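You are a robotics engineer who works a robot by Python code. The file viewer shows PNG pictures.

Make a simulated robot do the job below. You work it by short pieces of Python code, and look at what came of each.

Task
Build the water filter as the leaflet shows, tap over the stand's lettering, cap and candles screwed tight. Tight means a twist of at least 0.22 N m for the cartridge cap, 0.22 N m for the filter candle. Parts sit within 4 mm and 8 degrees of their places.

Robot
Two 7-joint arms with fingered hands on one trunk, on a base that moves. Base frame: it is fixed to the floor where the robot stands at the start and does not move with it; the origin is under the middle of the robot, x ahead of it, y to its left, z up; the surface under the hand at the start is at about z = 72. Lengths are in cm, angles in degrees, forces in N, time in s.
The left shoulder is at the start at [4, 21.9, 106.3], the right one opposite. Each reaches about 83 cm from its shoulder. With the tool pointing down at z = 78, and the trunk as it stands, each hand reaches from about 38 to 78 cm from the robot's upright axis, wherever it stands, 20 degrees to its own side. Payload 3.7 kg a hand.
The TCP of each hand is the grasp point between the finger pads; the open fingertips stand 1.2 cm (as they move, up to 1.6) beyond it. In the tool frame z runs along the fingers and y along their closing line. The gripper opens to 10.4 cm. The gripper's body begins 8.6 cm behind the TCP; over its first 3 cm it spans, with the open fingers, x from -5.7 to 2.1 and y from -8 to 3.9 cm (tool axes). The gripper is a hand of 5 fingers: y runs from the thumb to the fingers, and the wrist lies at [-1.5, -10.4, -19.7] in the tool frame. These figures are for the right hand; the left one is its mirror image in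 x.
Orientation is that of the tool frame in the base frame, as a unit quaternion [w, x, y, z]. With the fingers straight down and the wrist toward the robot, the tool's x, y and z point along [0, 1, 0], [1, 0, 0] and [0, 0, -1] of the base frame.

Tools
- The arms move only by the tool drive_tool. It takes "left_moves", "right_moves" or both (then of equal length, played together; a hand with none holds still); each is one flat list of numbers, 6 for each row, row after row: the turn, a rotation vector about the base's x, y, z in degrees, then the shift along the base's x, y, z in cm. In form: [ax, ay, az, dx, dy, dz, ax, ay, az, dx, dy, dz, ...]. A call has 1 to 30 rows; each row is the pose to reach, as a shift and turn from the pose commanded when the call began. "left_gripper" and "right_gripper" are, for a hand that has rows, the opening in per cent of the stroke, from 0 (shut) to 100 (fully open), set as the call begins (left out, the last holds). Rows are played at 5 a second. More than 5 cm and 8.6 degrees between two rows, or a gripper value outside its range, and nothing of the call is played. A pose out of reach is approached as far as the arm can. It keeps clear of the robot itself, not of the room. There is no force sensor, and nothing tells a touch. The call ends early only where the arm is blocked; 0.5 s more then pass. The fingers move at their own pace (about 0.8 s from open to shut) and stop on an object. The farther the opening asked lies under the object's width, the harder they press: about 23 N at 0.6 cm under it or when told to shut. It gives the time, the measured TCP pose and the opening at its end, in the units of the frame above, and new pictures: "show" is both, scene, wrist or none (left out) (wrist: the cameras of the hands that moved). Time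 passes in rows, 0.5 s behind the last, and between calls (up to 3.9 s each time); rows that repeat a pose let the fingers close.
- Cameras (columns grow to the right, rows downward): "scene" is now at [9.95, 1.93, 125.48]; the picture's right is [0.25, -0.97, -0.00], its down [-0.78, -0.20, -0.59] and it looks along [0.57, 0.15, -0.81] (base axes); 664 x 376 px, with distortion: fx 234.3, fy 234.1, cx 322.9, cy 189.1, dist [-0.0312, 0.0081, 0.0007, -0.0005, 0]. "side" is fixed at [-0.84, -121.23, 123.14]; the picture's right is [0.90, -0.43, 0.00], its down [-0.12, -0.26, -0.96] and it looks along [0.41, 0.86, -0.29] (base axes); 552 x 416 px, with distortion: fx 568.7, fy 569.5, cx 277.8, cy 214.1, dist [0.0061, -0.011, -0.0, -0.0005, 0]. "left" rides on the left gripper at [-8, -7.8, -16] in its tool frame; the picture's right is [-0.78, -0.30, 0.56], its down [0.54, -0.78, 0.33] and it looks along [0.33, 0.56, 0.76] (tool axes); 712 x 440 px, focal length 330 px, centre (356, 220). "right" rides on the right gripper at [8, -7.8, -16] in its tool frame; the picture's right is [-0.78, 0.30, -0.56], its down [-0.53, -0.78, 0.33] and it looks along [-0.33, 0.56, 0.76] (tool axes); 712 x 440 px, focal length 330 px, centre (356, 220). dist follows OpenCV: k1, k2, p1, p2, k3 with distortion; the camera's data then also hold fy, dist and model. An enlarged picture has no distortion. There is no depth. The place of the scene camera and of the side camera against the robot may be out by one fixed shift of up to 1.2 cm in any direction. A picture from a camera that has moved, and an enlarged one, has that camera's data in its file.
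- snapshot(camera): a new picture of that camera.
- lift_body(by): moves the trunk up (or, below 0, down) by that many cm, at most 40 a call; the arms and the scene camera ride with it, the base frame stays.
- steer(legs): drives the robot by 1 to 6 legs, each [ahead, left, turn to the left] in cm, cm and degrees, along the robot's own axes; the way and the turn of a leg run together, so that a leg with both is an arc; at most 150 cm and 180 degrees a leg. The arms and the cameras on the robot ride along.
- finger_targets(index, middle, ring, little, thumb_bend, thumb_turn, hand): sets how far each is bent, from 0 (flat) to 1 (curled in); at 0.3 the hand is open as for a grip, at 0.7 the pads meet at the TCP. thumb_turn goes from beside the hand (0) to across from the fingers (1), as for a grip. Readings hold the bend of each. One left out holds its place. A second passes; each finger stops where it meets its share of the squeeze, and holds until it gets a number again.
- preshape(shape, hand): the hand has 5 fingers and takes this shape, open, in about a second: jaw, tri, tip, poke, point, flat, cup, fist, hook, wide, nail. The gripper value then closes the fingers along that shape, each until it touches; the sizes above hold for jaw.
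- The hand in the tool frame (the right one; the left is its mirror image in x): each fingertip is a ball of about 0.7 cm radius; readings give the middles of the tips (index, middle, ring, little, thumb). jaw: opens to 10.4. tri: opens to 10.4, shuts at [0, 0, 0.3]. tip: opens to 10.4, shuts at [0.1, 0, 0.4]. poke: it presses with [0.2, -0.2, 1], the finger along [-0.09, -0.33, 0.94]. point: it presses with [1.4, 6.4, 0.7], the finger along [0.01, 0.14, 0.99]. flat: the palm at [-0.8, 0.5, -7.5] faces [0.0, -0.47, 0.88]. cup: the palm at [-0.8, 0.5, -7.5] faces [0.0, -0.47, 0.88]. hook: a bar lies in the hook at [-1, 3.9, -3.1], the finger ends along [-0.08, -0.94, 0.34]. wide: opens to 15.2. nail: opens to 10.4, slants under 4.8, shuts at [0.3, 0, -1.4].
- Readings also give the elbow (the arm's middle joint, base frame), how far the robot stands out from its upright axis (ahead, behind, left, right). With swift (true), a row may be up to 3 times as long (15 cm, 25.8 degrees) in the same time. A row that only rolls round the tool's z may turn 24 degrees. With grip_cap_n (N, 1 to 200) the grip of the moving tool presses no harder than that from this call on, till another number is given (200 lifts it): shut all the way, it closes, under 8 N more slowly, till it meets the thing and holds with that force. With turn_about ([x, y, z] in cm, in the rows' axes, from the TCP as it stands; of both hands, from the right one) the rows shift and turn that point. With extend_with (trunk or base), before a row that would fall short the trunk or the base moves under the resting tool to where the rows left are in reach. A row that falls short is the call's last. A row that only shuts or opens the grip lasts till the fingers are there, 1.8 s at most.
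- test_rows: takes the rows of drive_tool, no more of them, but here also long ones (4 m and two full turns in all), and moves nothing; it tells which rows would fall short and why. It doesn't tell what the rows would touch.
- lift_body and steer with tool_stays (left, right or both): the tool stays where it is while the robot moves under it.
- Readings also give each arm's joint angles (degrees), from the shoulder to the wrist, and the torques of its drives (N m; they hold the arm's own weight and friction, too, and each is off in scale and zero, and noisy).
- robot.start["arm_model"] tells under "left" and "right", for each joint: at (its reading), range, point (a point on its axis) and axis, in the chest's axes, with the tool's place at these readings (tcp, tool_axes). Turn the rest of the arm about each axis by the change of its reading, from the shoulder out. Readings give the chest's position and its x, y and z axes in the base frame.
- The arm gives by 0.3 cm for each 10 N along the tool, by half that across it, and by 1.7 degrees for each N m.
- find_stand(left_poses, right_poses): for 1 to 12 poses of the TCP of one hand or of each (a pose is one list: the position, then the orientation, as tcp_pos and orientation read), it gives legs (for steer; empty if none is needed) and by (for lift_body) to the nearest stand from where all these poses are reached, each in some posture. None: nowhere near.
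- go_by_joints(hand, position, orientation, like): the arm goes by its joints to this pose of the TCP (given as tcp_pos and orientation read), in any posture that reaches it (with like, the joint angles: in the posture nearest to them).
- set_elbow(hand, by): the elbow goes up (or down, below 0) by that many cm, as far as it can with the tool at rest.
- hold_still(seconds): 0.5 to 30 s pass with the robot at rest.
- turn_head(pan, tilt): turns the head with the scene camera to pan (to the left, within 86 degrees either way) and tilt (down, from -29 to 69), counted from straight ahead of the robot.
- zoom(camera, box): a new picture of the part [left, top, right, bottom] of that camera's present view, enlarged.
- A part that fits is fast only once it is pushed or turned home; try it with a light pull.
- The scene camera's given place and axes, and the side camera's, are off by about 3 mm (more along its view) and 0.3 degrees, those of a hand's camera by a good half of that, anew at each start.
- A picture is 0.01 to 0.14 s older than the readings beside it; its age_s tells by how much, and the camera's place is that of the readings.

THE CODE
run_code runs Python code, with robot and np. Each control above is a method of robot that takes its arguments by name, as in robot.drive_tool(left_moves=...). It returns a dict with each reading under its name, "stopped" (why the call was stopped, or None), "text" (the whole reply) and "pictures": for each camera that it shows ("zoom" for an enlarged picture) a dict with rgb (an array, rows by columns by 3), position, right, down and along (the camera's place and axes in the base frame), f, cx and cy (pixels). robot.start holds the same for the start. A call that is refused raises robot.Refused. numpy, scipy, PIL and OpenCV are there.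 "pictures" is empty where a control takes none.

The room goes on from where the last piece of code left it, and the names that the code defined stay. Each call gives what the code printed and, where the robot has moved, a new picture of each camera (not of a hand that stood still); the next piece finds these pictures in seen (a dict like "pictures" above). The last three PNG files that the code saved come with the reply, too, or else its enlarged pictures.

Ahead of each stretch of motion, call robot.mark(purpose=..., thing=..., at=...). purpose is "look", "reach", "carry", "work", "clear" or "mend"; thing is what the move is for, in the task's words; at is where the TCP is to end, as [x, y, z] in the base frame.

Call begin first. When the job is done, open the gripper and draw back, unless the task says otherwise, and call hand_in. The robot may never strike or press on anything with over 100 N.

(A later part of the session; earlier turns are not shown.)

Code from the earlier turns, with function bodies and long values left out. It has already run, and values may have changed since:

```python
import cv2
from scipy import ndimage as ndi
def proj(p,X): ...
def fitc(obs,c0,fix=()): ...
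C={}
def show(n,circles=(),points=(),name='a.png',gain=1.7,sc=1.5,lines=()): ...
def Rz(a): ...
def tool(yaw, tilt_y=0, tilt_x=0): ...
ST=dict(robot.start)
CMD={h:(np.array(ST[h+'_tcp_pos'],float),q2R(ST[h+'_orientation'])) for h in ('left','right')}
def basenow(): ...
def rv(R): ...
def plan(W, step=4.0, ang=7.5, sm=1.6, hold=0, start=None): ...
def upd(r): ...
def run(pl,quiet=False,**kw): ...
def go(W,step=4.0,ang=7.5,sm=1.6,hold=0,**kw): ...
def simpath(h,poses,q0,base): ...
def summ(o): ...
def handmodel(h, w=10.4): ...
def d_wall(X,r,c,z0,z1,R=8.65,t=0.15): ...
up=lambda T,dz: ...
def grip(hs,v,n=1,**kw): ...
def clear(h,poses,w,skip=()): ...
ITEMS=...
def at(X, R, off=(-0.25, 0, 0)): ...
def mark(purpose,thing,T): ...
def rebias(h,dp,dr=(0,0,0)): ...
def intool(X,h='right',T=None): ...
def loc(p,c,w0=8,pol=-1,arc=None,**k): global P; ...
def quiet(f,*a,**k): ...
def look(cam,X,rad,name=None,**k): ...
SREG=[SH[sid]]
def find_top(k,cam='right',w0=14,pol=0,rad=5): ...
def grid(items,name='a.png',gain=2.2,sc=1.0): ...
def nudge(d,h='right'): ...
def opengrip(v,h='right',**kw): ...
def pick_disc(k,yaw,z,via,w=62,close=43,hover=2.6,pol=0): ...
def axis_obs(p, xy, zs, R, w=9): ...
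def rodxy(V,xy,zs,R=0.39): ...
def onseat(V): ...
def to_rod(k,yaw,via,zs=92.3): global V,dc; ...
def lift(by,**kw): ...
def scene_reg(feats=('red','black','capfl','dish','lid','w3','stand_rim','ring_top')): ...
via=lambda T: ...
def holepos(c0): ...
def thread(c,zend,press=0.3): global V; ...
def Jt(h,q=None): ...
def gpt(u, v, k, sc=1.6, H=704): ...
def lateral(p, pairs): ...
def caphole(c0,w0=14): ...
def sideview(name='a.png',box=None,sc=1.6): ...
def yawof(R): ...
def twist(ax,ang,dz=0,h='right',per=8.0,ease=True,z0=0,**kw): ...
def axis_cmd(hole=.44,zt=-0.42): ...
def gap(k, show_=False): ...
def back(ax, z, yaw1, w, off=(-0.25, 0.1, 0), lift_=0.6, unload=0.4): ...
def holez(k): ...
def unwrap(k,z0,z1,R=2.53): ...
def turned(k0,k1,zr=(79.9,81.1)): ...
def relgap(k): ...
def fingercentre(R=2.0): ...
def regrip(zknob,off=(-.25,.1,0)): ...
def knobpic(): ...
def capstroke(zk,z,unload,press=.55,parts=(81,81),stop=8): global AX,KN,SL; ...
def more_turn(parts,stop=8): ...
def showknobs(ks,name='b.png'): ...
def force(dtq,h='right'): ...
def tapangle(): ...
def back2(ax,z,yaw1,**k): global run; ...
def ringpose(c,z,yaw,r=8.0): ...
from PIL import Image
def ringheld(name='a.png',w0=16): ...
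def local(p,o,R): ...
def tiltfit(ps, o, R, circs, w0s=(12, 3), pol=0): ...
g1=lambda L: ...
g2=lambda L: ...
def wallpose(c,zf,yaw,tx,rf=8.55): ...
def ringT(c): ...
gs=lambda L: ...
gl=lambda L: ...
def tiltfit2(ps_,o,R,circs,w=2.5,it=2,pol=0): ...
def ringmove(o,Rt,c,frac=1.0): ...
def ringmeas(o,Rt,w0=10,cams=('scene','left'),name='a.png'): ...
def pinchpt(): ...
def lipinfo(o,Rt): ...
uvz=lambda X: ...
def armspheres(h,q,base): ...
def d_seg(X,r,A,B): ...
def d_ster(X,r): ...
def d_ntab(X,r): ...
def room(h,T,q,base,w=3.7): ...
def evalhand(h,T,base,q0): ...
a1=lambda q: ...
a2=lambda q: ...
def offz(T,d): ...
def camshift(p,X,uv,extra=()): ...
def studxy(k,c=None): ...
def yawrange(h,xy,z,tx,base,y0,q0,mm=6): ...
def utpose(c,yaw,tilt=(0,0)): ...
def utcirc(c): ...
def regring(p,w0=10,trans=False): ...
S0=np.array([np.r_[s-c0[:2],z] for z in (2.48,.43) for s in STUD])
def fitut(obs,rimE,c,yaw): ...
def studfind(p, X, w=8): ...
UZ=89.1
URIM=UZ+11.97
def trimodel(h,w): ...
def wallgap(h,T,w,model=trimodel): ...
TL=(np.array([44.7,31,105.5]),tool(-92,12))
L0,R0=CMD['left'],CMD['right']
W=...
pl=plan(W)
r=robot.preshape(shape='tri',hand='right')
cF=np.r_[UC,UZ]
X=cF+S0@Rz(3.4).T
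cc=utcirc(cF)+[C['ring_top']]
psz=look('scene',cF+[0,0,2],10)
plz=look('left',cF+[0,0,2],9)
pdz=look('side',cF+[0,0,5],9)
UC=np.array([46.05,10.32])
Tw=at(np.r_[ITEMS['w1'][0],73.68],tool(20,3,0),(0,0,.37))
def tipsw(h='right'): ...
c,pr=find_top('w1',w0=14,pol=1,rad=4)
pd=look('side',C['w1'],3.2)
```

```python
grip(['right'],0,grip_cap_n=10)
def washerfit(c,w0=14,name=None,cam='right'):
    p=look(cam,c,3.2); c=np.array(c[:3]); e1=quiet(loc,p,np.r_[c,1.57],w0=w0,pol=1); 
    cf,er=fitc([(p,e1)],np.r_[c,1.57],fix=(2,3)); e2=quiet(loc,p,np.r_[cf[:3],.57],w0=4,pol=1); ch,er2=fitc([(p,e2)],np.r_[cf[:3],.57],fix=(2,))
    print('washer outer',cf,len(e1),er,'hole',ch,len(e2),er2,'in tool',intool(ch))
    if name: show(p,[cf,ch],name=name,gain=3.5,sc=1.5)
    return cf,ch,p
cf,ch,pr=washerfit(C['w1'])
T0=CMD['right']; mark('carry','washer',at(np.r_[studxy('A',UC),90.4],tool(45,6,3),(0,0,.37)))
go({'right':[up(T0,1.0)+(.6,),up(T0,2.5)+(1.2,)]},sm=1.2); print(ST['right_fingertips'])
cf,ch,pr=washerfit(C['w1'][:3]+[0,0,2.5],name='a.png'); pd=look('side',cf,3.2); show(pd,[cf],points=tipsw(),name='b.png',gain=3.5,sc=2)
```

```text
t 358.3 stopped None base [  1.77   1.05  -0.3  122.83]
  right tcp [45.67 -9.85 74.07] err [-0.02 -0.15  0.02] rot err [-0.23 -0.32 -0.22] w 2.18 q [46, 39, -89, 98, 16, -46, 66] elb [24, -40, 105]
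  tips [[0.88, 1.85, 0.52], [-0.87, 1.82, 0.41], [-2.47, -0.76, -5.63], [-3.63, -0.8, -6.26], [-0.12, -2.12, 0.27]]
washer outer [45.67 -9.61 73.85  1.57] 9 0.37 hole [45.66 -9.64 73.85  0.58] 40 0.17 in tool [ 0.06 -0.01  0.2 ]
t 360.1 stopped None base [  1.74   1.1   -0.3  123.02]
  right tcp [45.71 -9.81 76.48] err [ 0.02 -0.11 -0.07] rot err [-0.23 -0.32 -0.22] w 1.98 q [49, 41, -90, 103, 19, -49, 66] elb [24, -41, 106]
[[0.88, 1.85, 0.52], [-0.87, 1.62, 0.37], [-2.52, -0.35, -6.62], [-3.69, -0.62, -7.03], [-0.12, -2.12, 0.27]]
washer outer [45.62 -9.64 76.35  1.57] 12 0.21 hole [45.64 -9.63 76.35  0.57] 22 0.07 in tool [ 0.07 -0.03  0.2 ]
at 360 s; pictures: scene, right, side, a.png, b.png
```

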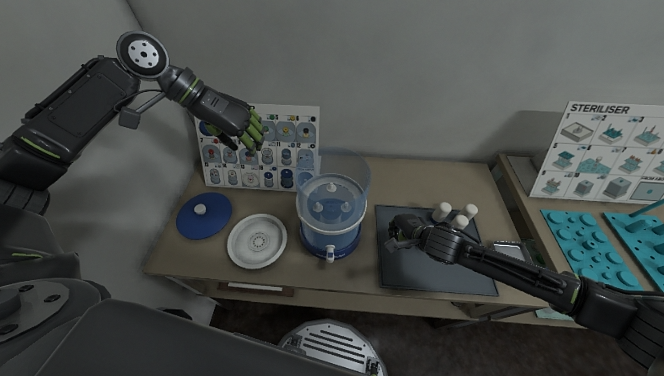

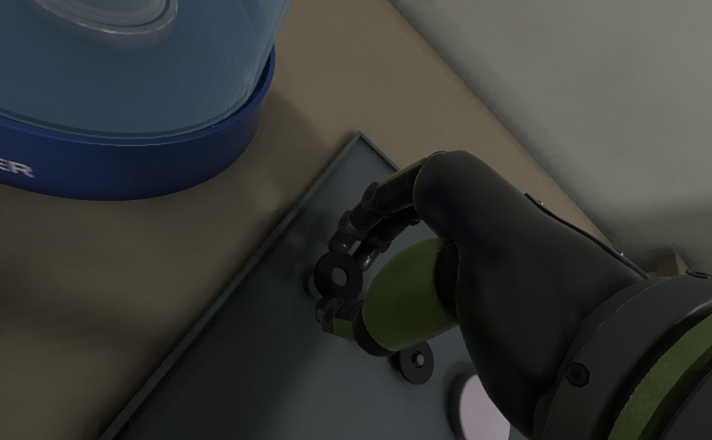

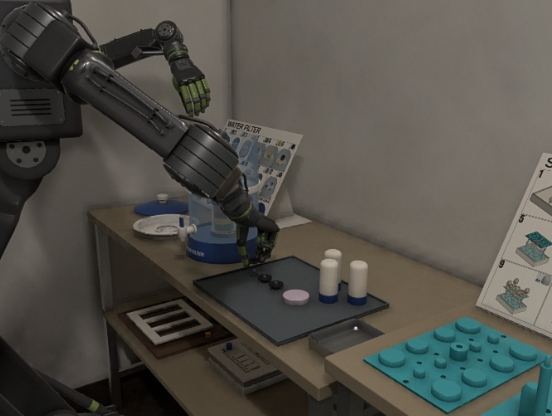

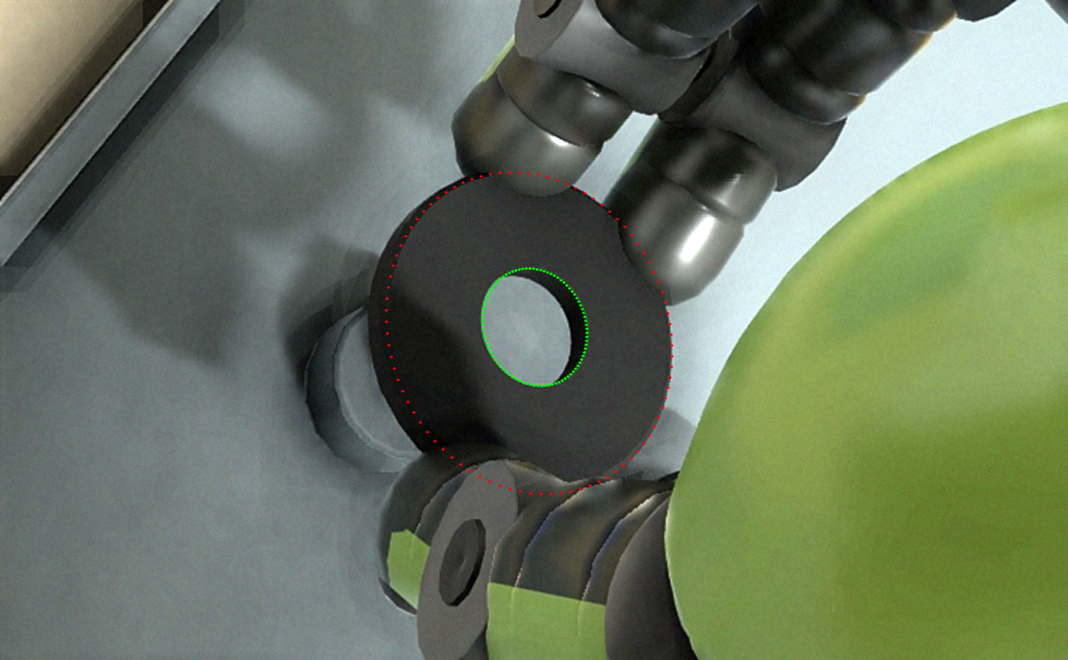

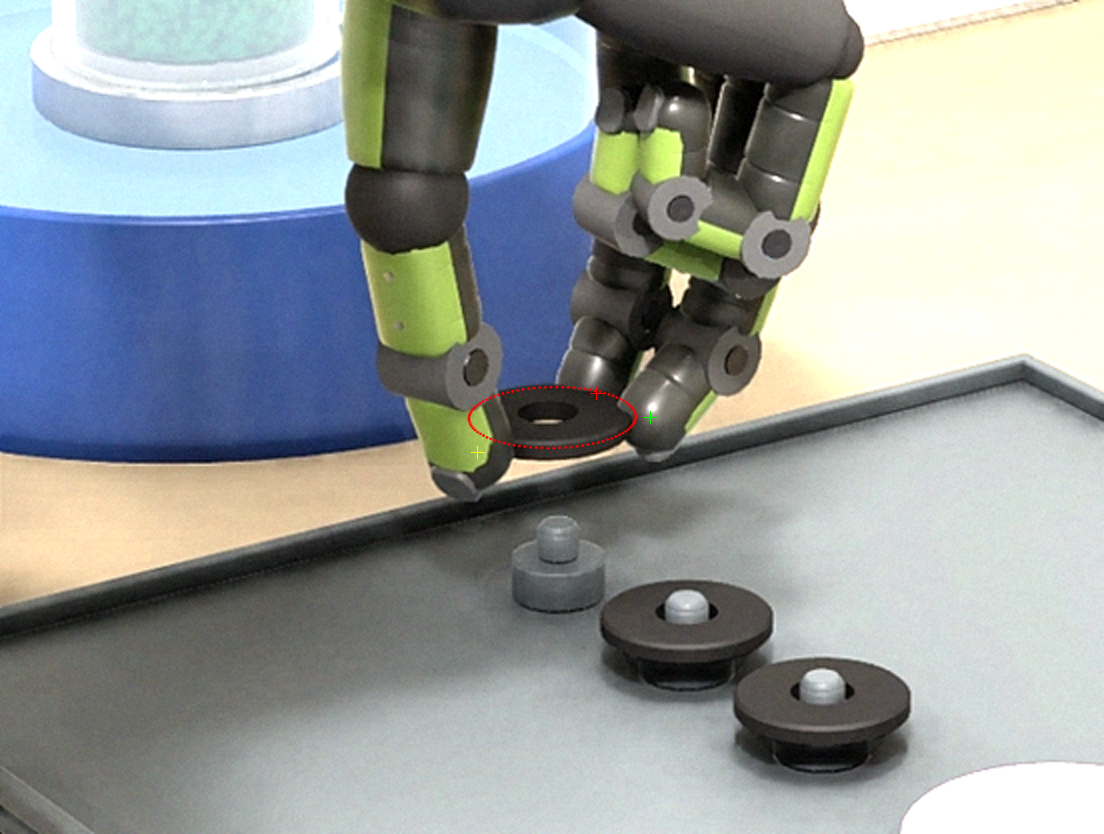

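```python
STA={'A':134.5,'B':13.9,'C':-105.6}; STOP=UZ+2.48; FL=UZ+.43
def wpose(k,zt,R,off): return at(np.r_[studxy(k,UC),zt],R,off)
wo=np.array([.07,-.03,.2])
for y,ty,tx in [(45,6,3),(48,5,2),(50,5,1),(52,3,0),(46,4,3),(50,6,0)]:
    T=wpose('A',90.4,tool(y,ty,tx),wo); print(y,ty,tx,[round(min(wallgap('right',up(T,d),w)[0] for d in (0,1,2,4,6)),2) for w in (2.7,3.5)])
RA=tool(48,5,2); Th=wpose('A',STOP+.36+1.6,RA,wo); T0=CMD['right']
def carry_in(Th,via,step=3.6):
    pl=plan({'right':list(via)+[(np.r_[Th[0][:2],104.0],Th[1]),up(Th,2.5),Th+(2.0,)]},step=step)
    g=[]
    for T in pl['right']:
        S=trimodel('right',2.7); X=T[0]+S[:,:3]@T[1].T; g.append(round(float(d_wall(X,S[:,3],UC,72,URIM)),1))
    print(len(g),g,summ(simpath('right',pl['right'],ST['right_joint angles'],basenow()))); return pl
pl=carry_in(Th,[(np.array([45.3,-8.5,92]),tool(28,3,0)),(np.array([44.8,-4.5,104.3]),tool(38,4,1))])
Image.new('RGB',(8,8)).save('n.png')
```

```text
45 6 3 [np.float64(1.12), np.float64(1.12)]
48 5 2 [np.float64(1.01), np.float64(1.01)]
50 5 1 [np.float64(0.96), np.float64(0.96)]
52 3 0 [np.float64(0.67), np.float64(0.67)]
46 4 3 [np.float64(0.94), np.float64(0.94)]
50 6 0 [np.float64(0.91), np.float64(0.91)]
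18 [8.3, 7.9, 7.6, 7.2, 6.7, 5.7, 4.5, 4.1, 3.2, 2.0, 2.2, 3.0, 4.3, 3.0, 1.7, 1.2, 1.2, 1.2] err 0.00 margin 22 elbow 99..121 v -46..-31 z>106
at 360 s; pictures: n.png
```

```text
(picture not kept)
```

```python
run(pl); print(ST['right_fingertips'])
def stview(k,name='a.png',rad=3.6,cams=('right','left','scene','side'),gain=2.6,extra=()):
    wc=CMD['right'][0]+CMD['right'][1]@wo; s=studxy(k,UC); mid=np.r_[s,(wc[2]+FL)/2]
    V={c:look(c,mid,rad) for c in cams}
    cc=[np.r_[wc,1.6],np.r_[s,FL,1.42],np.r_[s,STOP,.42],np.r_[wc,.57]]+list(extra)
    ims=[]
    for c in cams:
        show(V[c],cc,name='_t.png',gain=gain,sc=560/V[c]['rgb'].shape[0]); im=np.array(Image.open('_t.png')); w=im.shape[1]; ims.append(im[:560,(w-700)//2:(w+700)//2])
    import os; os.remove('_t.png')
    while len(ims)%2: ims.append(ims[0]*0)
    Image.fromarray(np.vstack([np.hstack(ims[i:i+2]) for i in range(0,len(ims),2)])).save(name); return V,wc
V,wc=stview('A')
```

```text
t 364.2 stopped None base [  1.78   1.19  -0.3  122.68]
  right tcp [43.28 13.04 93.56] err [ 0.15 -0.32 -0.17] rot err [ 0.12 -0.17 -0.34] w 1.97 q [74, 12, -90, 100, 52, -61, 48] elb [36, -26, 114]
[[0.93, 1.82, 0.4], [-0.87, 1.62, 0.37], [-2.52, -0.35, -6.62], [-3.72, -0.58, -7.12], [-0.12, -2.12, 0.27]]
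at 364 s; pictures: scene, right, side, a.png
```

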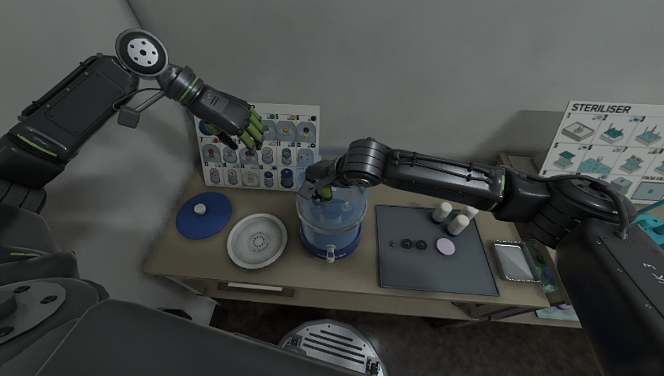

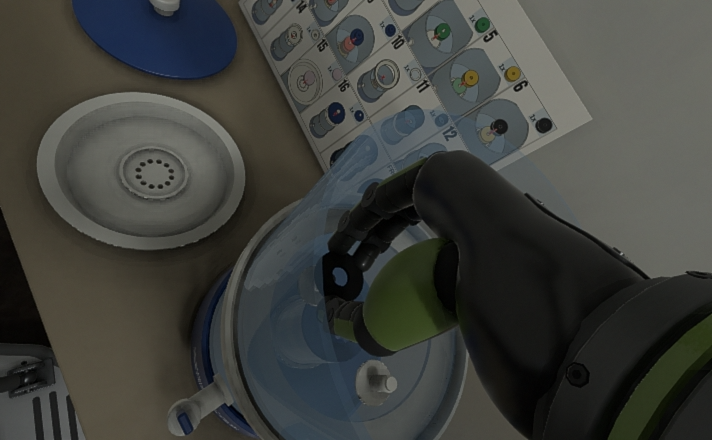

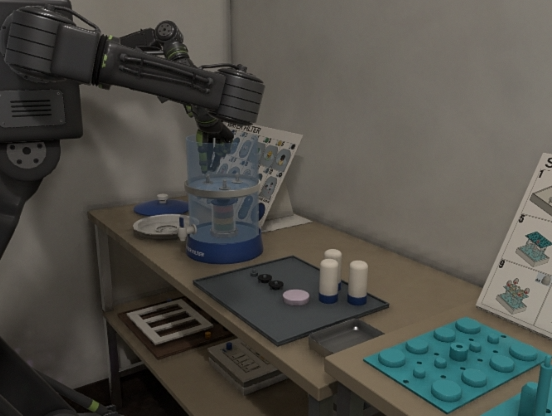

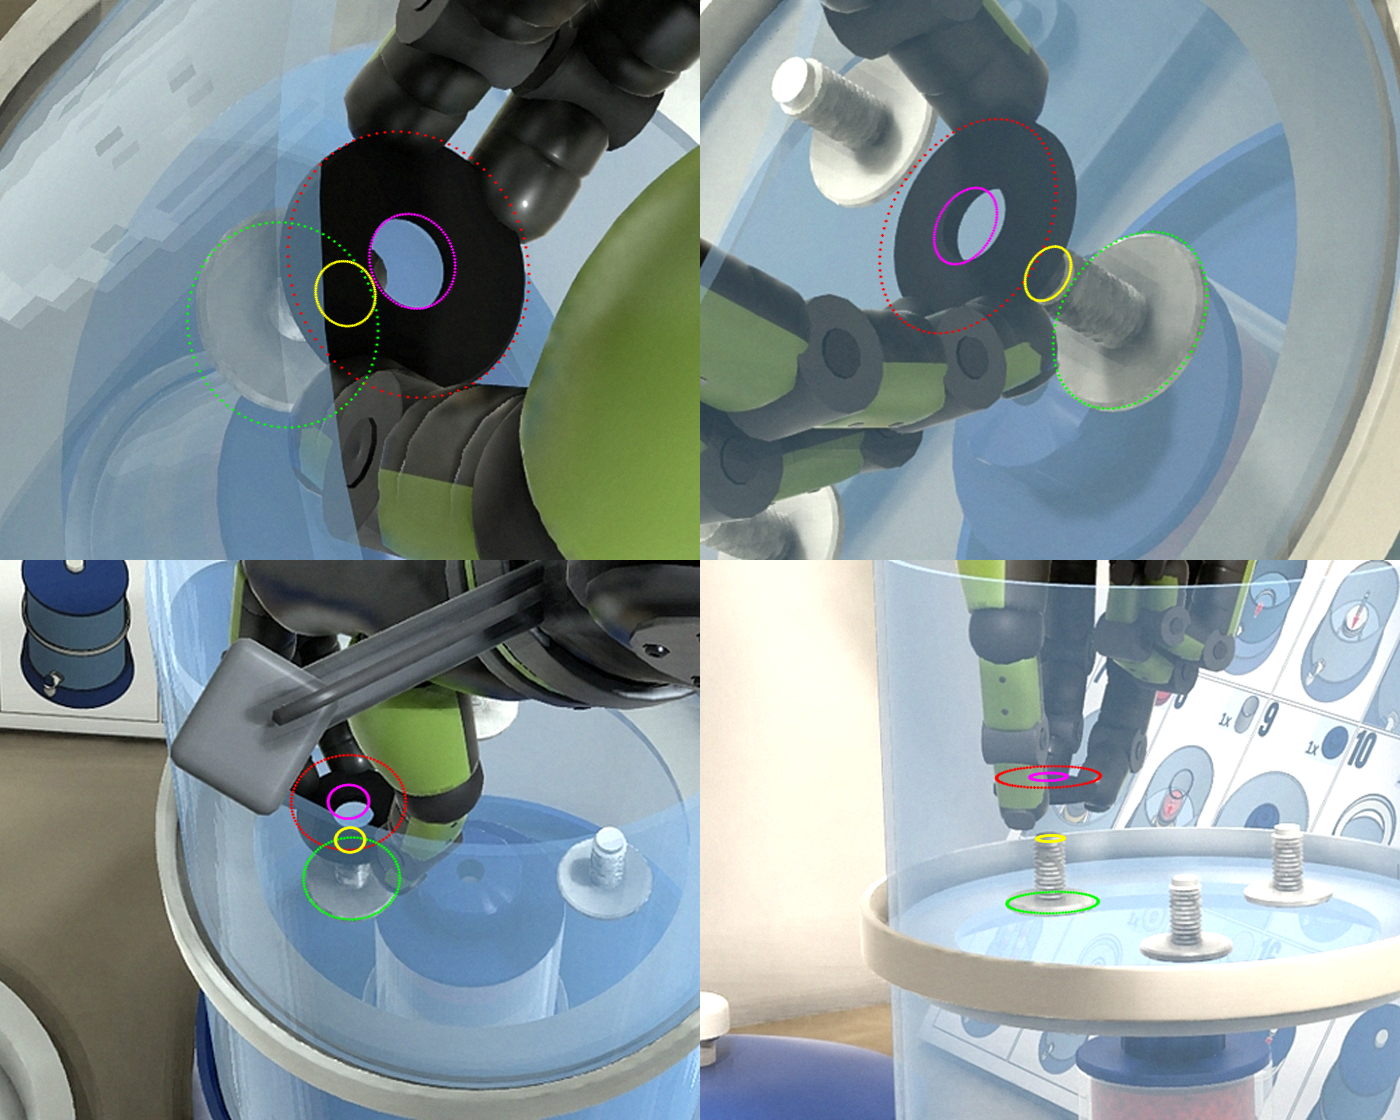

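```python
def lens(p,X,rmax=.75):
    # centroid of the bright patch seen through the washer's hole, near the point X
    q=proj(p,X); s=p['f']/((X-p['position'])@p['along']); im=ndi.gaussian_filter(p['rgb'].astype(float).sum(2),.7); H,W=im.shape
    yy,xx=np.mgrid[:H,:W]; rr=np.hypot(xx+.5-q[0],yy+.5-q[1])/s
    lo=np.percentile(im[rr<1.0],20); hi=np.percentile(im[rr<.5],92); m=(im>(lo+hi)/2)&(rr<rmax+.25); lab,n=ndi.label(m)
    best=max(range(1,n+1),key=lambda i:((lab==i)&(rr<.5)).sum()); m=lab==best
    return np.array([xx[m].mean()+.5,yy[m].mean()+.5]),m.sum()/s**2,m
def relsolve(items):
    # items: (picture, predicted point, seen pixel, weight); returns the 3-D offset
    A=[];b=[]
    for p,X,uv,w in items:
        q=proj(p,X); J=np.stack([(proj(p,X+d*.01)-q)/.01 for d in np.eye(3)],1); s=p['f']/((X-p['position'])@p['along']); A.append(J/s*w); b.append((uv-q)/s*w)
    A=np.vstack(A); b=np.concatenate(b); x=np.linalg.lstsq(A,b,rcond=None)[0]; return x,(A@x-b).round(2)
def flangeshift(p,k,w0=16):
    c=np.r_[studxy(k,UC),FL,1.42]; e=quiet(loc,p,c,w0=w0,pol=-1); cf,er=fitc([(p,e)],c,fix=(2,3)); return proj(p,cf[:3])-proj(p,c[:3]),cf[:2]-c[:2],len(e),er
wm=wc-[0,0,.18]; it=[]
for c in ('left','scene'):
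    uv,a,m=lens(V[c],wm+[.15,-.3,-.2]); d,dxy,n,er=flangeshift(V[c],'A',8); print(c,uv-proj(V[c],wm),round(a,2),d,dxy,n,er); it.append((V[c],wm,uv-d,1))
d,dxy,n,er=flangeshift(V['right'],'A',16); print('right',d,dxy,n,er)
print(relsolve(it))
p=V['right']; F=np.r_[studxy('A',UC),FL]; it.append((p,F,proj(p,F)-d,1)); print(relsolve(it))
show(look('side',np.r_[studxy('A',UC),92.3],2),name='a.png',gain=2,sc=2)
```

```text
left [ 6.56 -4.69] 0.49 [1.94 2.47] [-0.    0.08] 22 0.35
scene [4.43 9.33] 0.93 [ 1.17 -0.07] [ 0.02 -0.05] 15 0.5
right [  5.82 -11.1 ] [0.17 0.16] 8 0.15
(array([-0.15, -0.22, -0.25]), array([ 0.09, -0.02,  0.04, -0.09]))
(array([-0.13, -0.18, -0.22]), array([ 0.07, -0.  ,  0.01, -0.13, -0.05,  0.06]))
at 364 s; pictures: a.png
```

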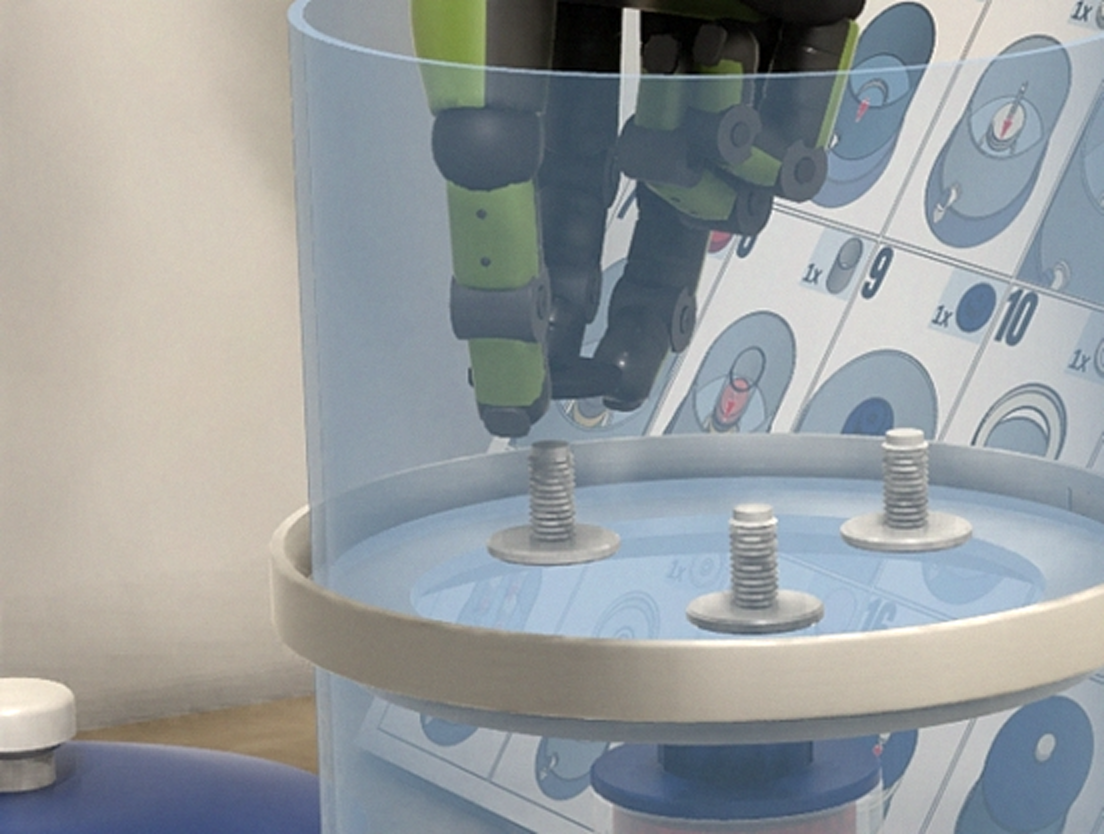

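```python
rebias('right',(-.16,-.17,-.23))
T1=wpose('A',STOP+.36+.22,RA,wo); go({'right':[T1+(.7,)]},sm=1.0)
def wcheck(k,guess=(0,0,0),cams=('left','scene'),name='a.png',useright=True):
    V,wc=stview(k,name=name); wm=wc-[0,0,.18]; it=[]
    for c in cams:
        uv,a,m=lens(V[c],wm+guess); d,dxy,n,er=flangeshift(V[c],k,8); print(c,uv-proj(V[c],wm),round(a,2),d,dxy,n,er); it.append((V[c],wm,uv-d,1))
    if len(it)>1: print(relsolve(it))
    return V,wc
V,wc=stview('A')
def sidezoom(k,z=None,name='b.png',half=130,sc=4):
    X=np.r_[studxy(k,UC),z or STOP]; p=look('side',X,2); q=proj(p,X); im=np.clip(p['rgb']*2.,0,255).astype(np.uint8)
    x0,y0=int(q[0])-half,int(q[1])-100; im=cv2.resize(im[y0:y0+200,x0:x0+2*half],None,fx=sc,fy=sc,interpolation=cv2.INTER_CUBIC)
    for r in (-1.62,0,1.62):
        for z0 in (-2.1,-1.2,1.0,2):
            a=(proj(p,X+p['right']*r+[0,0,z0])-[x0,y0])*sc; b=(proj(p,X+p['right']*r+[0,0,z0+.5])-[x0,y0])*sc; cv2.line(im,tuple(int(v) for v in a),tuple(int(v) for v in b),(255,0,0),1)
    Image.fromarray(im).save(name); print('px/cm',p['f']*sc/((X-p['position'])@p['along']))
sidezoom('A')
```

```text
t 365.2 stopped None base [  1.78   1.2   -0.3  122.67]
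  right tcp [43.23 13.52 92.4 ] err [0.1  0.16 0.05] rot err [ 0.12 -0.17 -0.34] w 1.97 q [73, 11, -90, 99, 52, -60, 47] elb [35, -25, 113]
px/cm 95.51012904690047
at 365 s; pictures: scene, right, side, a.png, b.png
```

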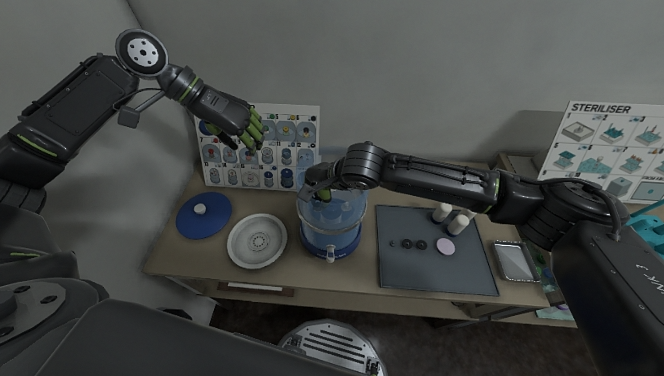

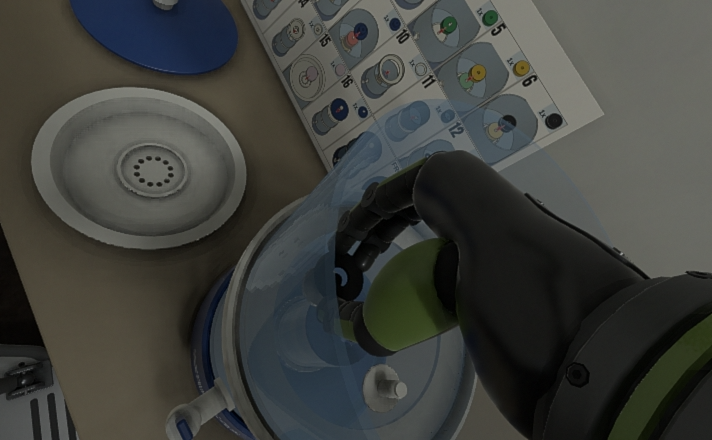

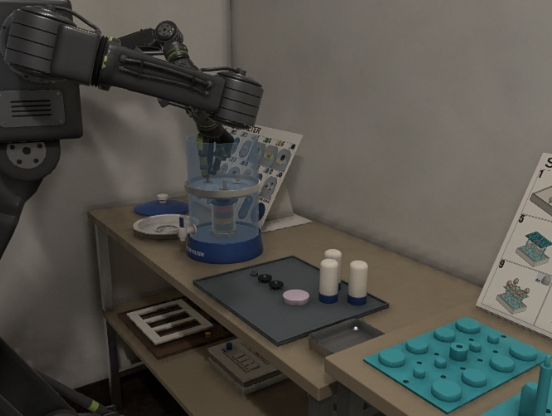

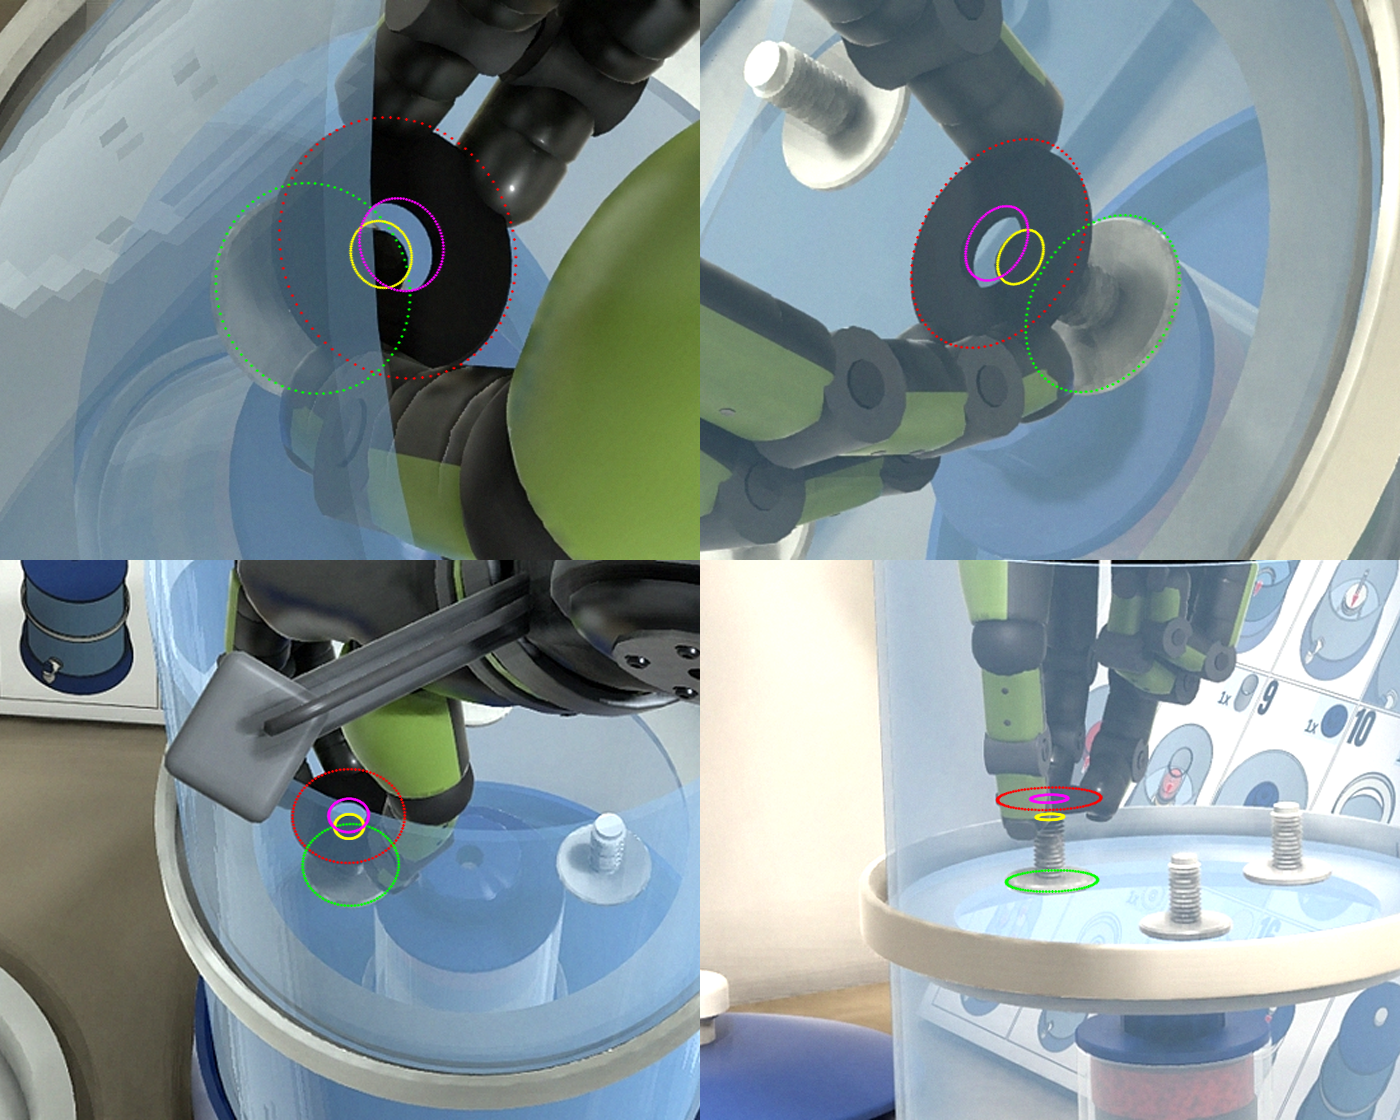

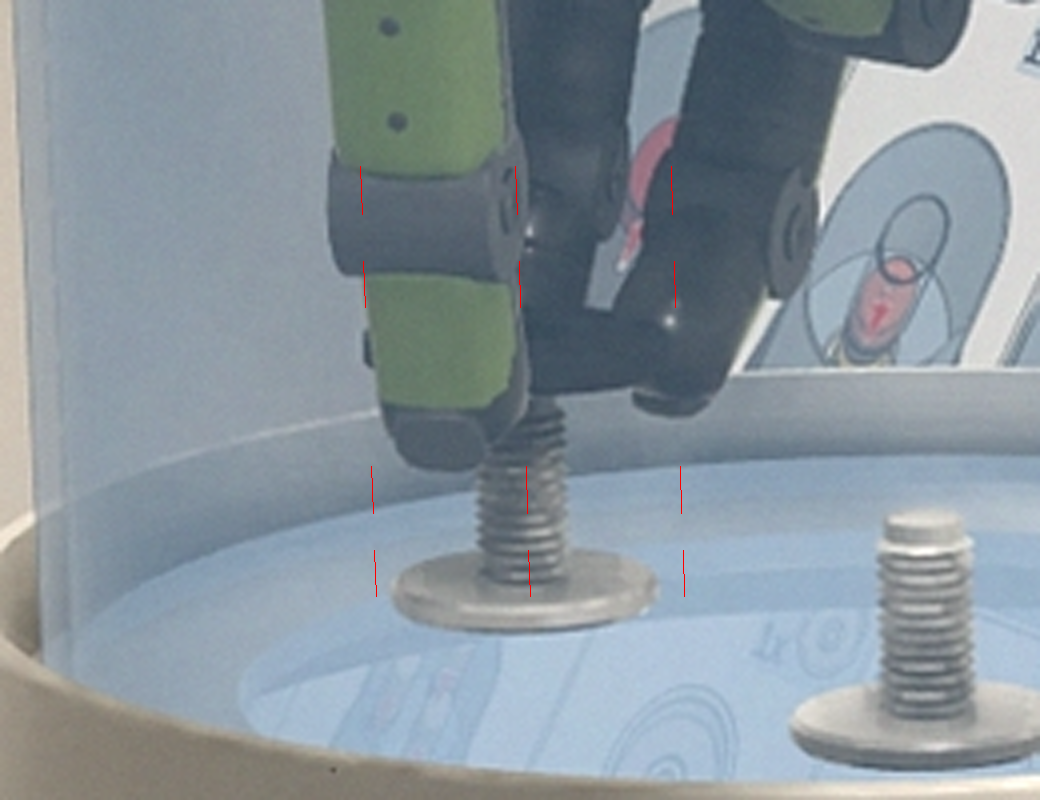

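```python
go({'right':[up(CMD['right'],-.7)+(.3,),up(CMD['right'],-1.7)+(.5,)]},sm=1.0); print(ST['right_fingertips'])
V,wc=stview('A',cams=('right','left')); sidezoom('A',z=STOP-.6)
```

```text
t 366.7 stopped None base [  1.76   1.17  -0.3  122.67]
  right tcp [43.39 13.42 90.81] err [0.26 0.06 0.16] rot err [ 0.12 -0.17 -0.34] w 1.97 q [71, 11, -91, 97, 50, -58, 47] elb [35, -25, 112]
[[0.94, 1.78, 0.45], [-0.87, 1.62, 0.37], [-2.52, -0.35, -6.62], [-3.72, -0.58, -7.12], [-0.12, -2.12, 0.27]]
px/cm 95.39469450920164
at 367 s; pictures: scene, right, side, a.png, b.png
```

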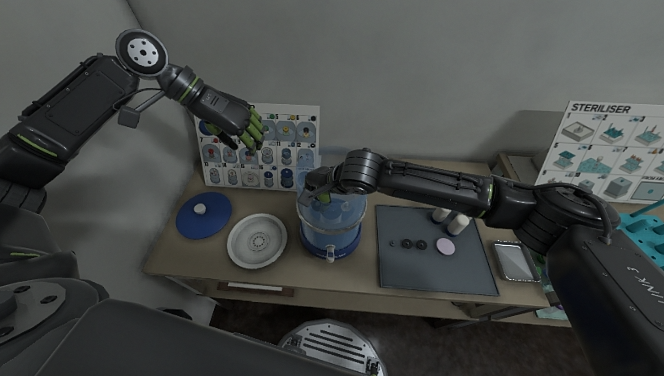

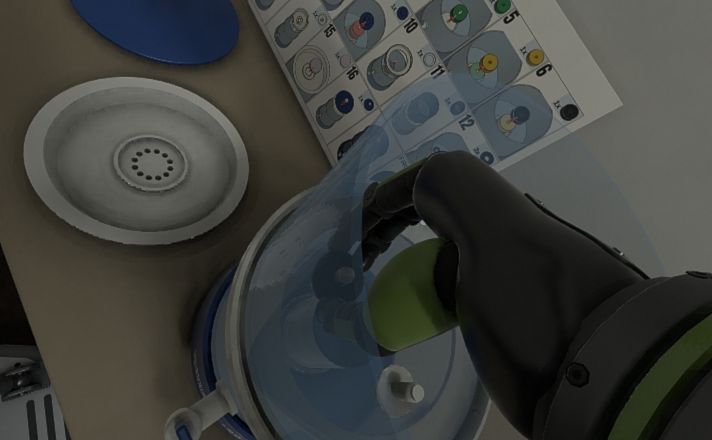

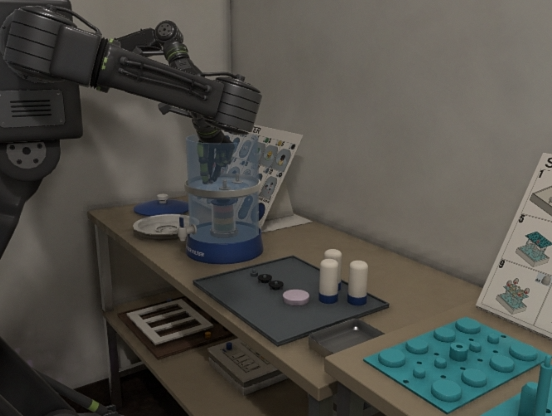

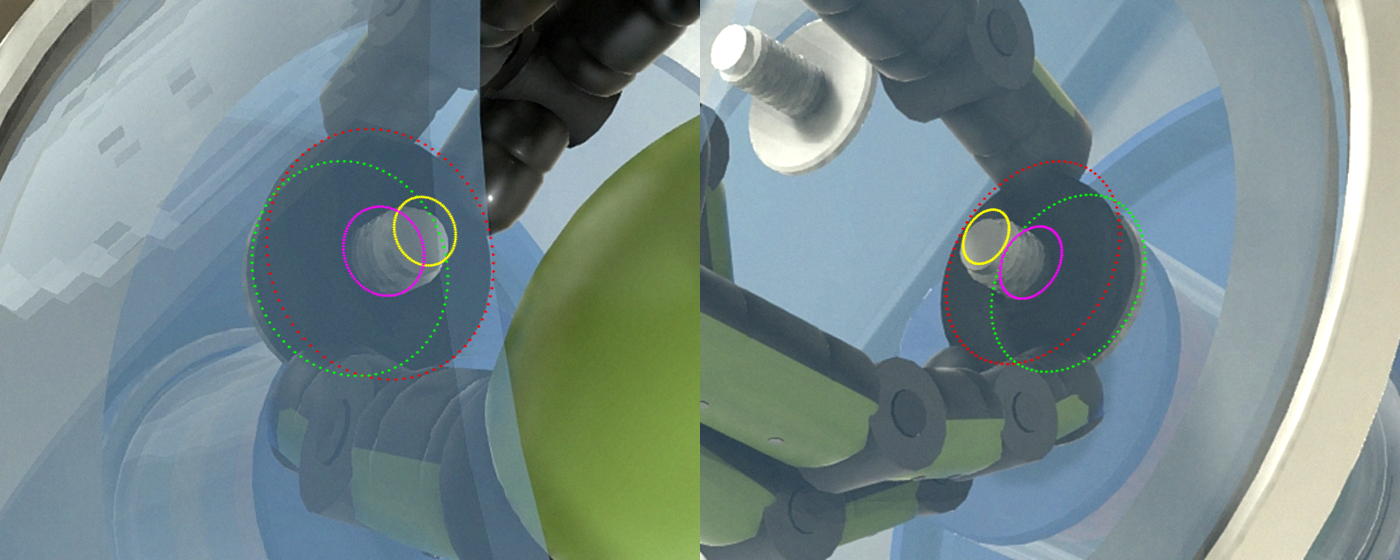

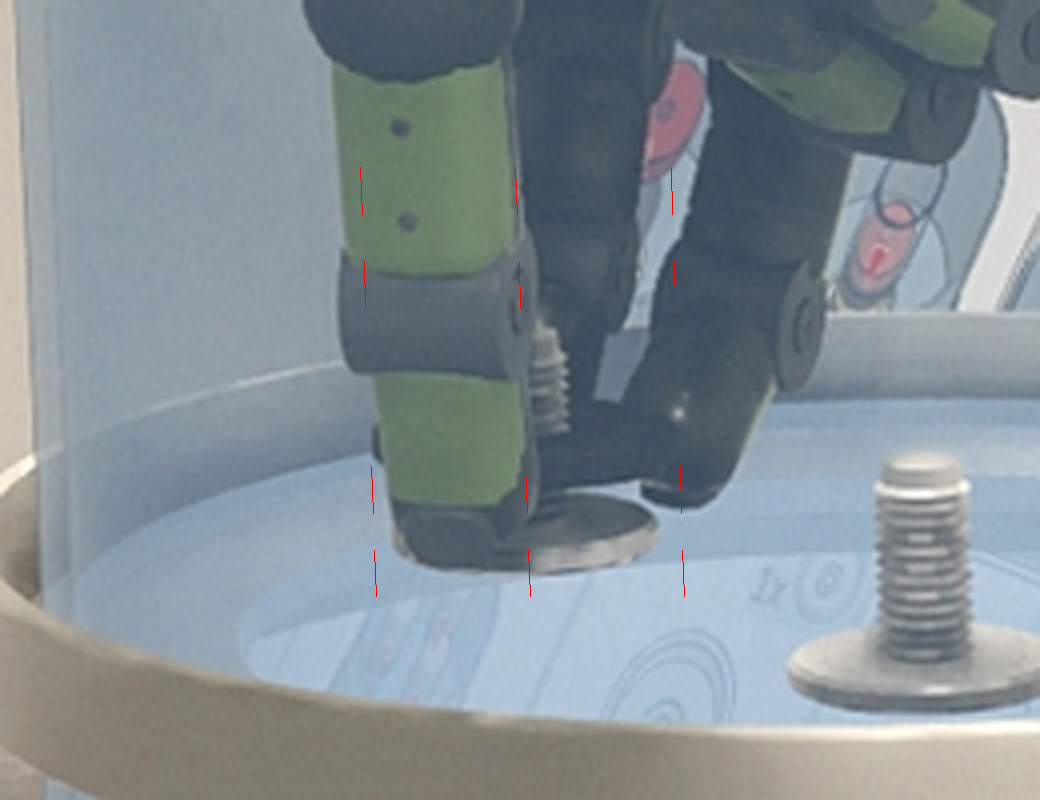

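```python
mark('clear','washer',up(CMD['right'],13.5))
run({'right':[up(CMD['right'],-.2)]*2},right_gripper=35,quiet=True)
ITEMS.pop('w1'); T0=CMD['right']; Tw=at(np.r_[ITEMS['w2'][0],73.68],tool(32,3,.5),(0.03,0,.37))
mark('reach','washer',Tw)
pl=plan({'right':[up(T0,2)+(2,),(np.r_[T0[0][:2],104.0],T0[1]),(np.array([45.2,-5.5,104.0]),tool(40,4,1)),up(Tw,16),up(Tw,2.6)+(3,)]},step=4)
def gaps(pl,w,h='right'):
    g=[]
    for T in pl[h]:
        S=trimodel(h,w); X=T[0]+S[:,:3]@T[1].T; g.append(round(float(d_wall(X,S[:,3],UC,72,URIM)),1))
    return g
g=gaps(pl,3.7); print(g); assert min(g)>.7
run(pl)
c,pr=find_top('w2',w0=18,pol=1,rad=4)
V={c:look(c,np.r_[UC,90],7) for c in ('left','scene')}
grid([(pr,[c,C['w2']],[]),(V['left'],[],[]),(V['scene'],[],[])],sc=1.3,gain=2.2)
```

```text
[1.1, 1.1, 1.1, 1.9, 3.9, 3.2, 2.0, 1.7, 2.9, 5.0, 6.5, 8.5, 10.7, 12.0, 12.2, 12.2, 12.2, 12.2, 12.2]
t 371.9 stopped None base [  1.7    0.98  -0.3  122.99]
  right tcp [ 46.69 -13.99  76.51] err [ 0.25  0.06 -0.14] rot err [-0.14 -0.05 -0.07] w 3.64 q [50, 47, -88, 98, 36, -35, 40] elb [23, -43, 108]
w2 right [ 46.28 -14.06  73.86   1.62] d [-0.13 -0.05] 22 0.29
at 372 s; pictures: scene, right, side, a.png
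```

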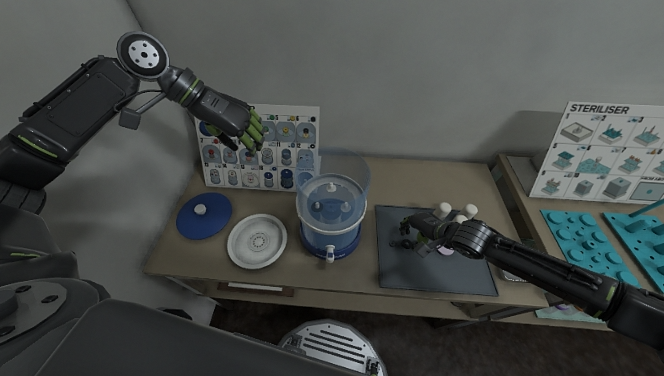

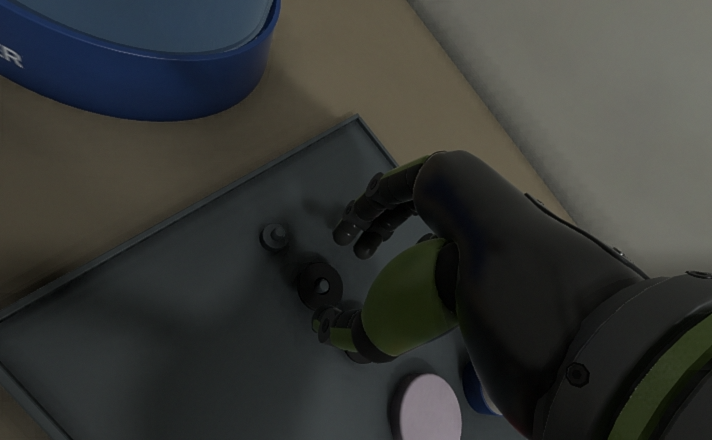

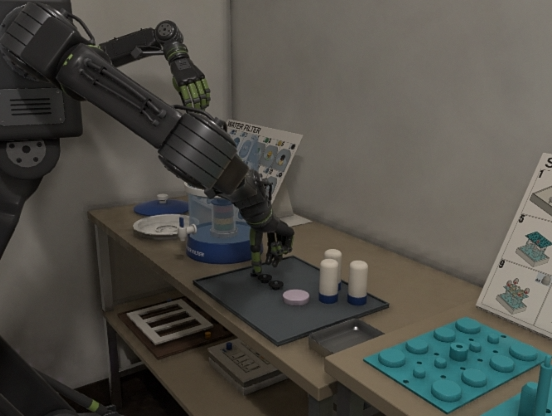

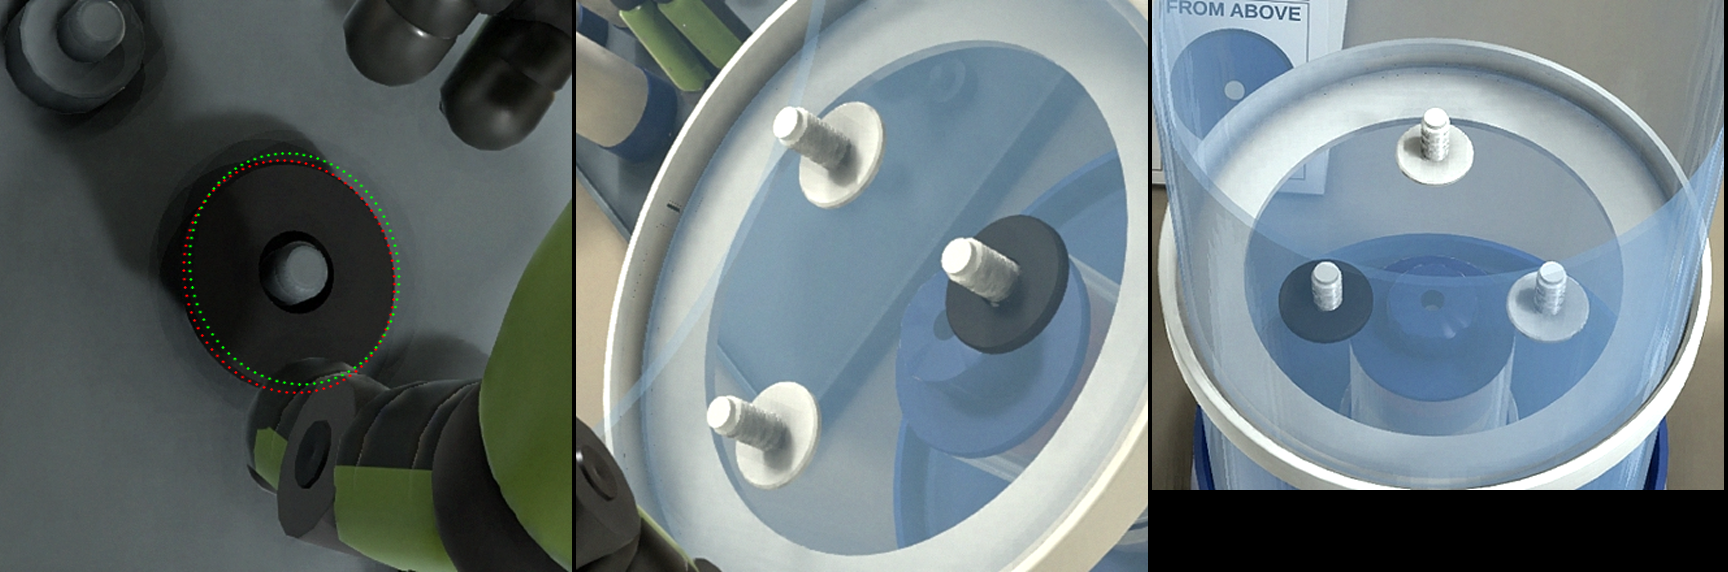

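```python
rebias('right',(.17,.05,-.08))
go({'right':[up(Tw,1.2)+(.8,),Tw+(.9,)]},sm=1.2,right_gripper=43); print(ST['right_fingertips'])
c,pr=find_top('w2',w0=14,pol=1,rad=4); print(intool(c)); pd=look('side',C['w2'],3.2)
show(pd,[C['w2']],points=tipsw(),name='b.png',gain=3.5,sc=1.8)
```

```text
t 373.3 stopped None base [  1.7    0.98  -0.3  122.99]
  right tcp [ 46.53 -14.07  74.11] err [ 0.09 -0.02  0.06] rot err [ 0.01 -0.01 -0.07] w 4.33 q [48, 46, -88, 94, 34, -32, 40] elb [23, -42, 107]
[[0.96, 2.91, 0.3], [-0.73, 2.91, 0.37], [-2.52, -0.63, -5.56], [-3.68, -0.88, -6.11], [-0.07, -3.01, 0.28]]
w2 right [ 46.35 -13.92  73.86   1.62] d [-0.06  0.09] 22 0.33
[ 0.15 -0.01  0.2 ]
at 373 s; pictures: scene, right, side, b.png
```

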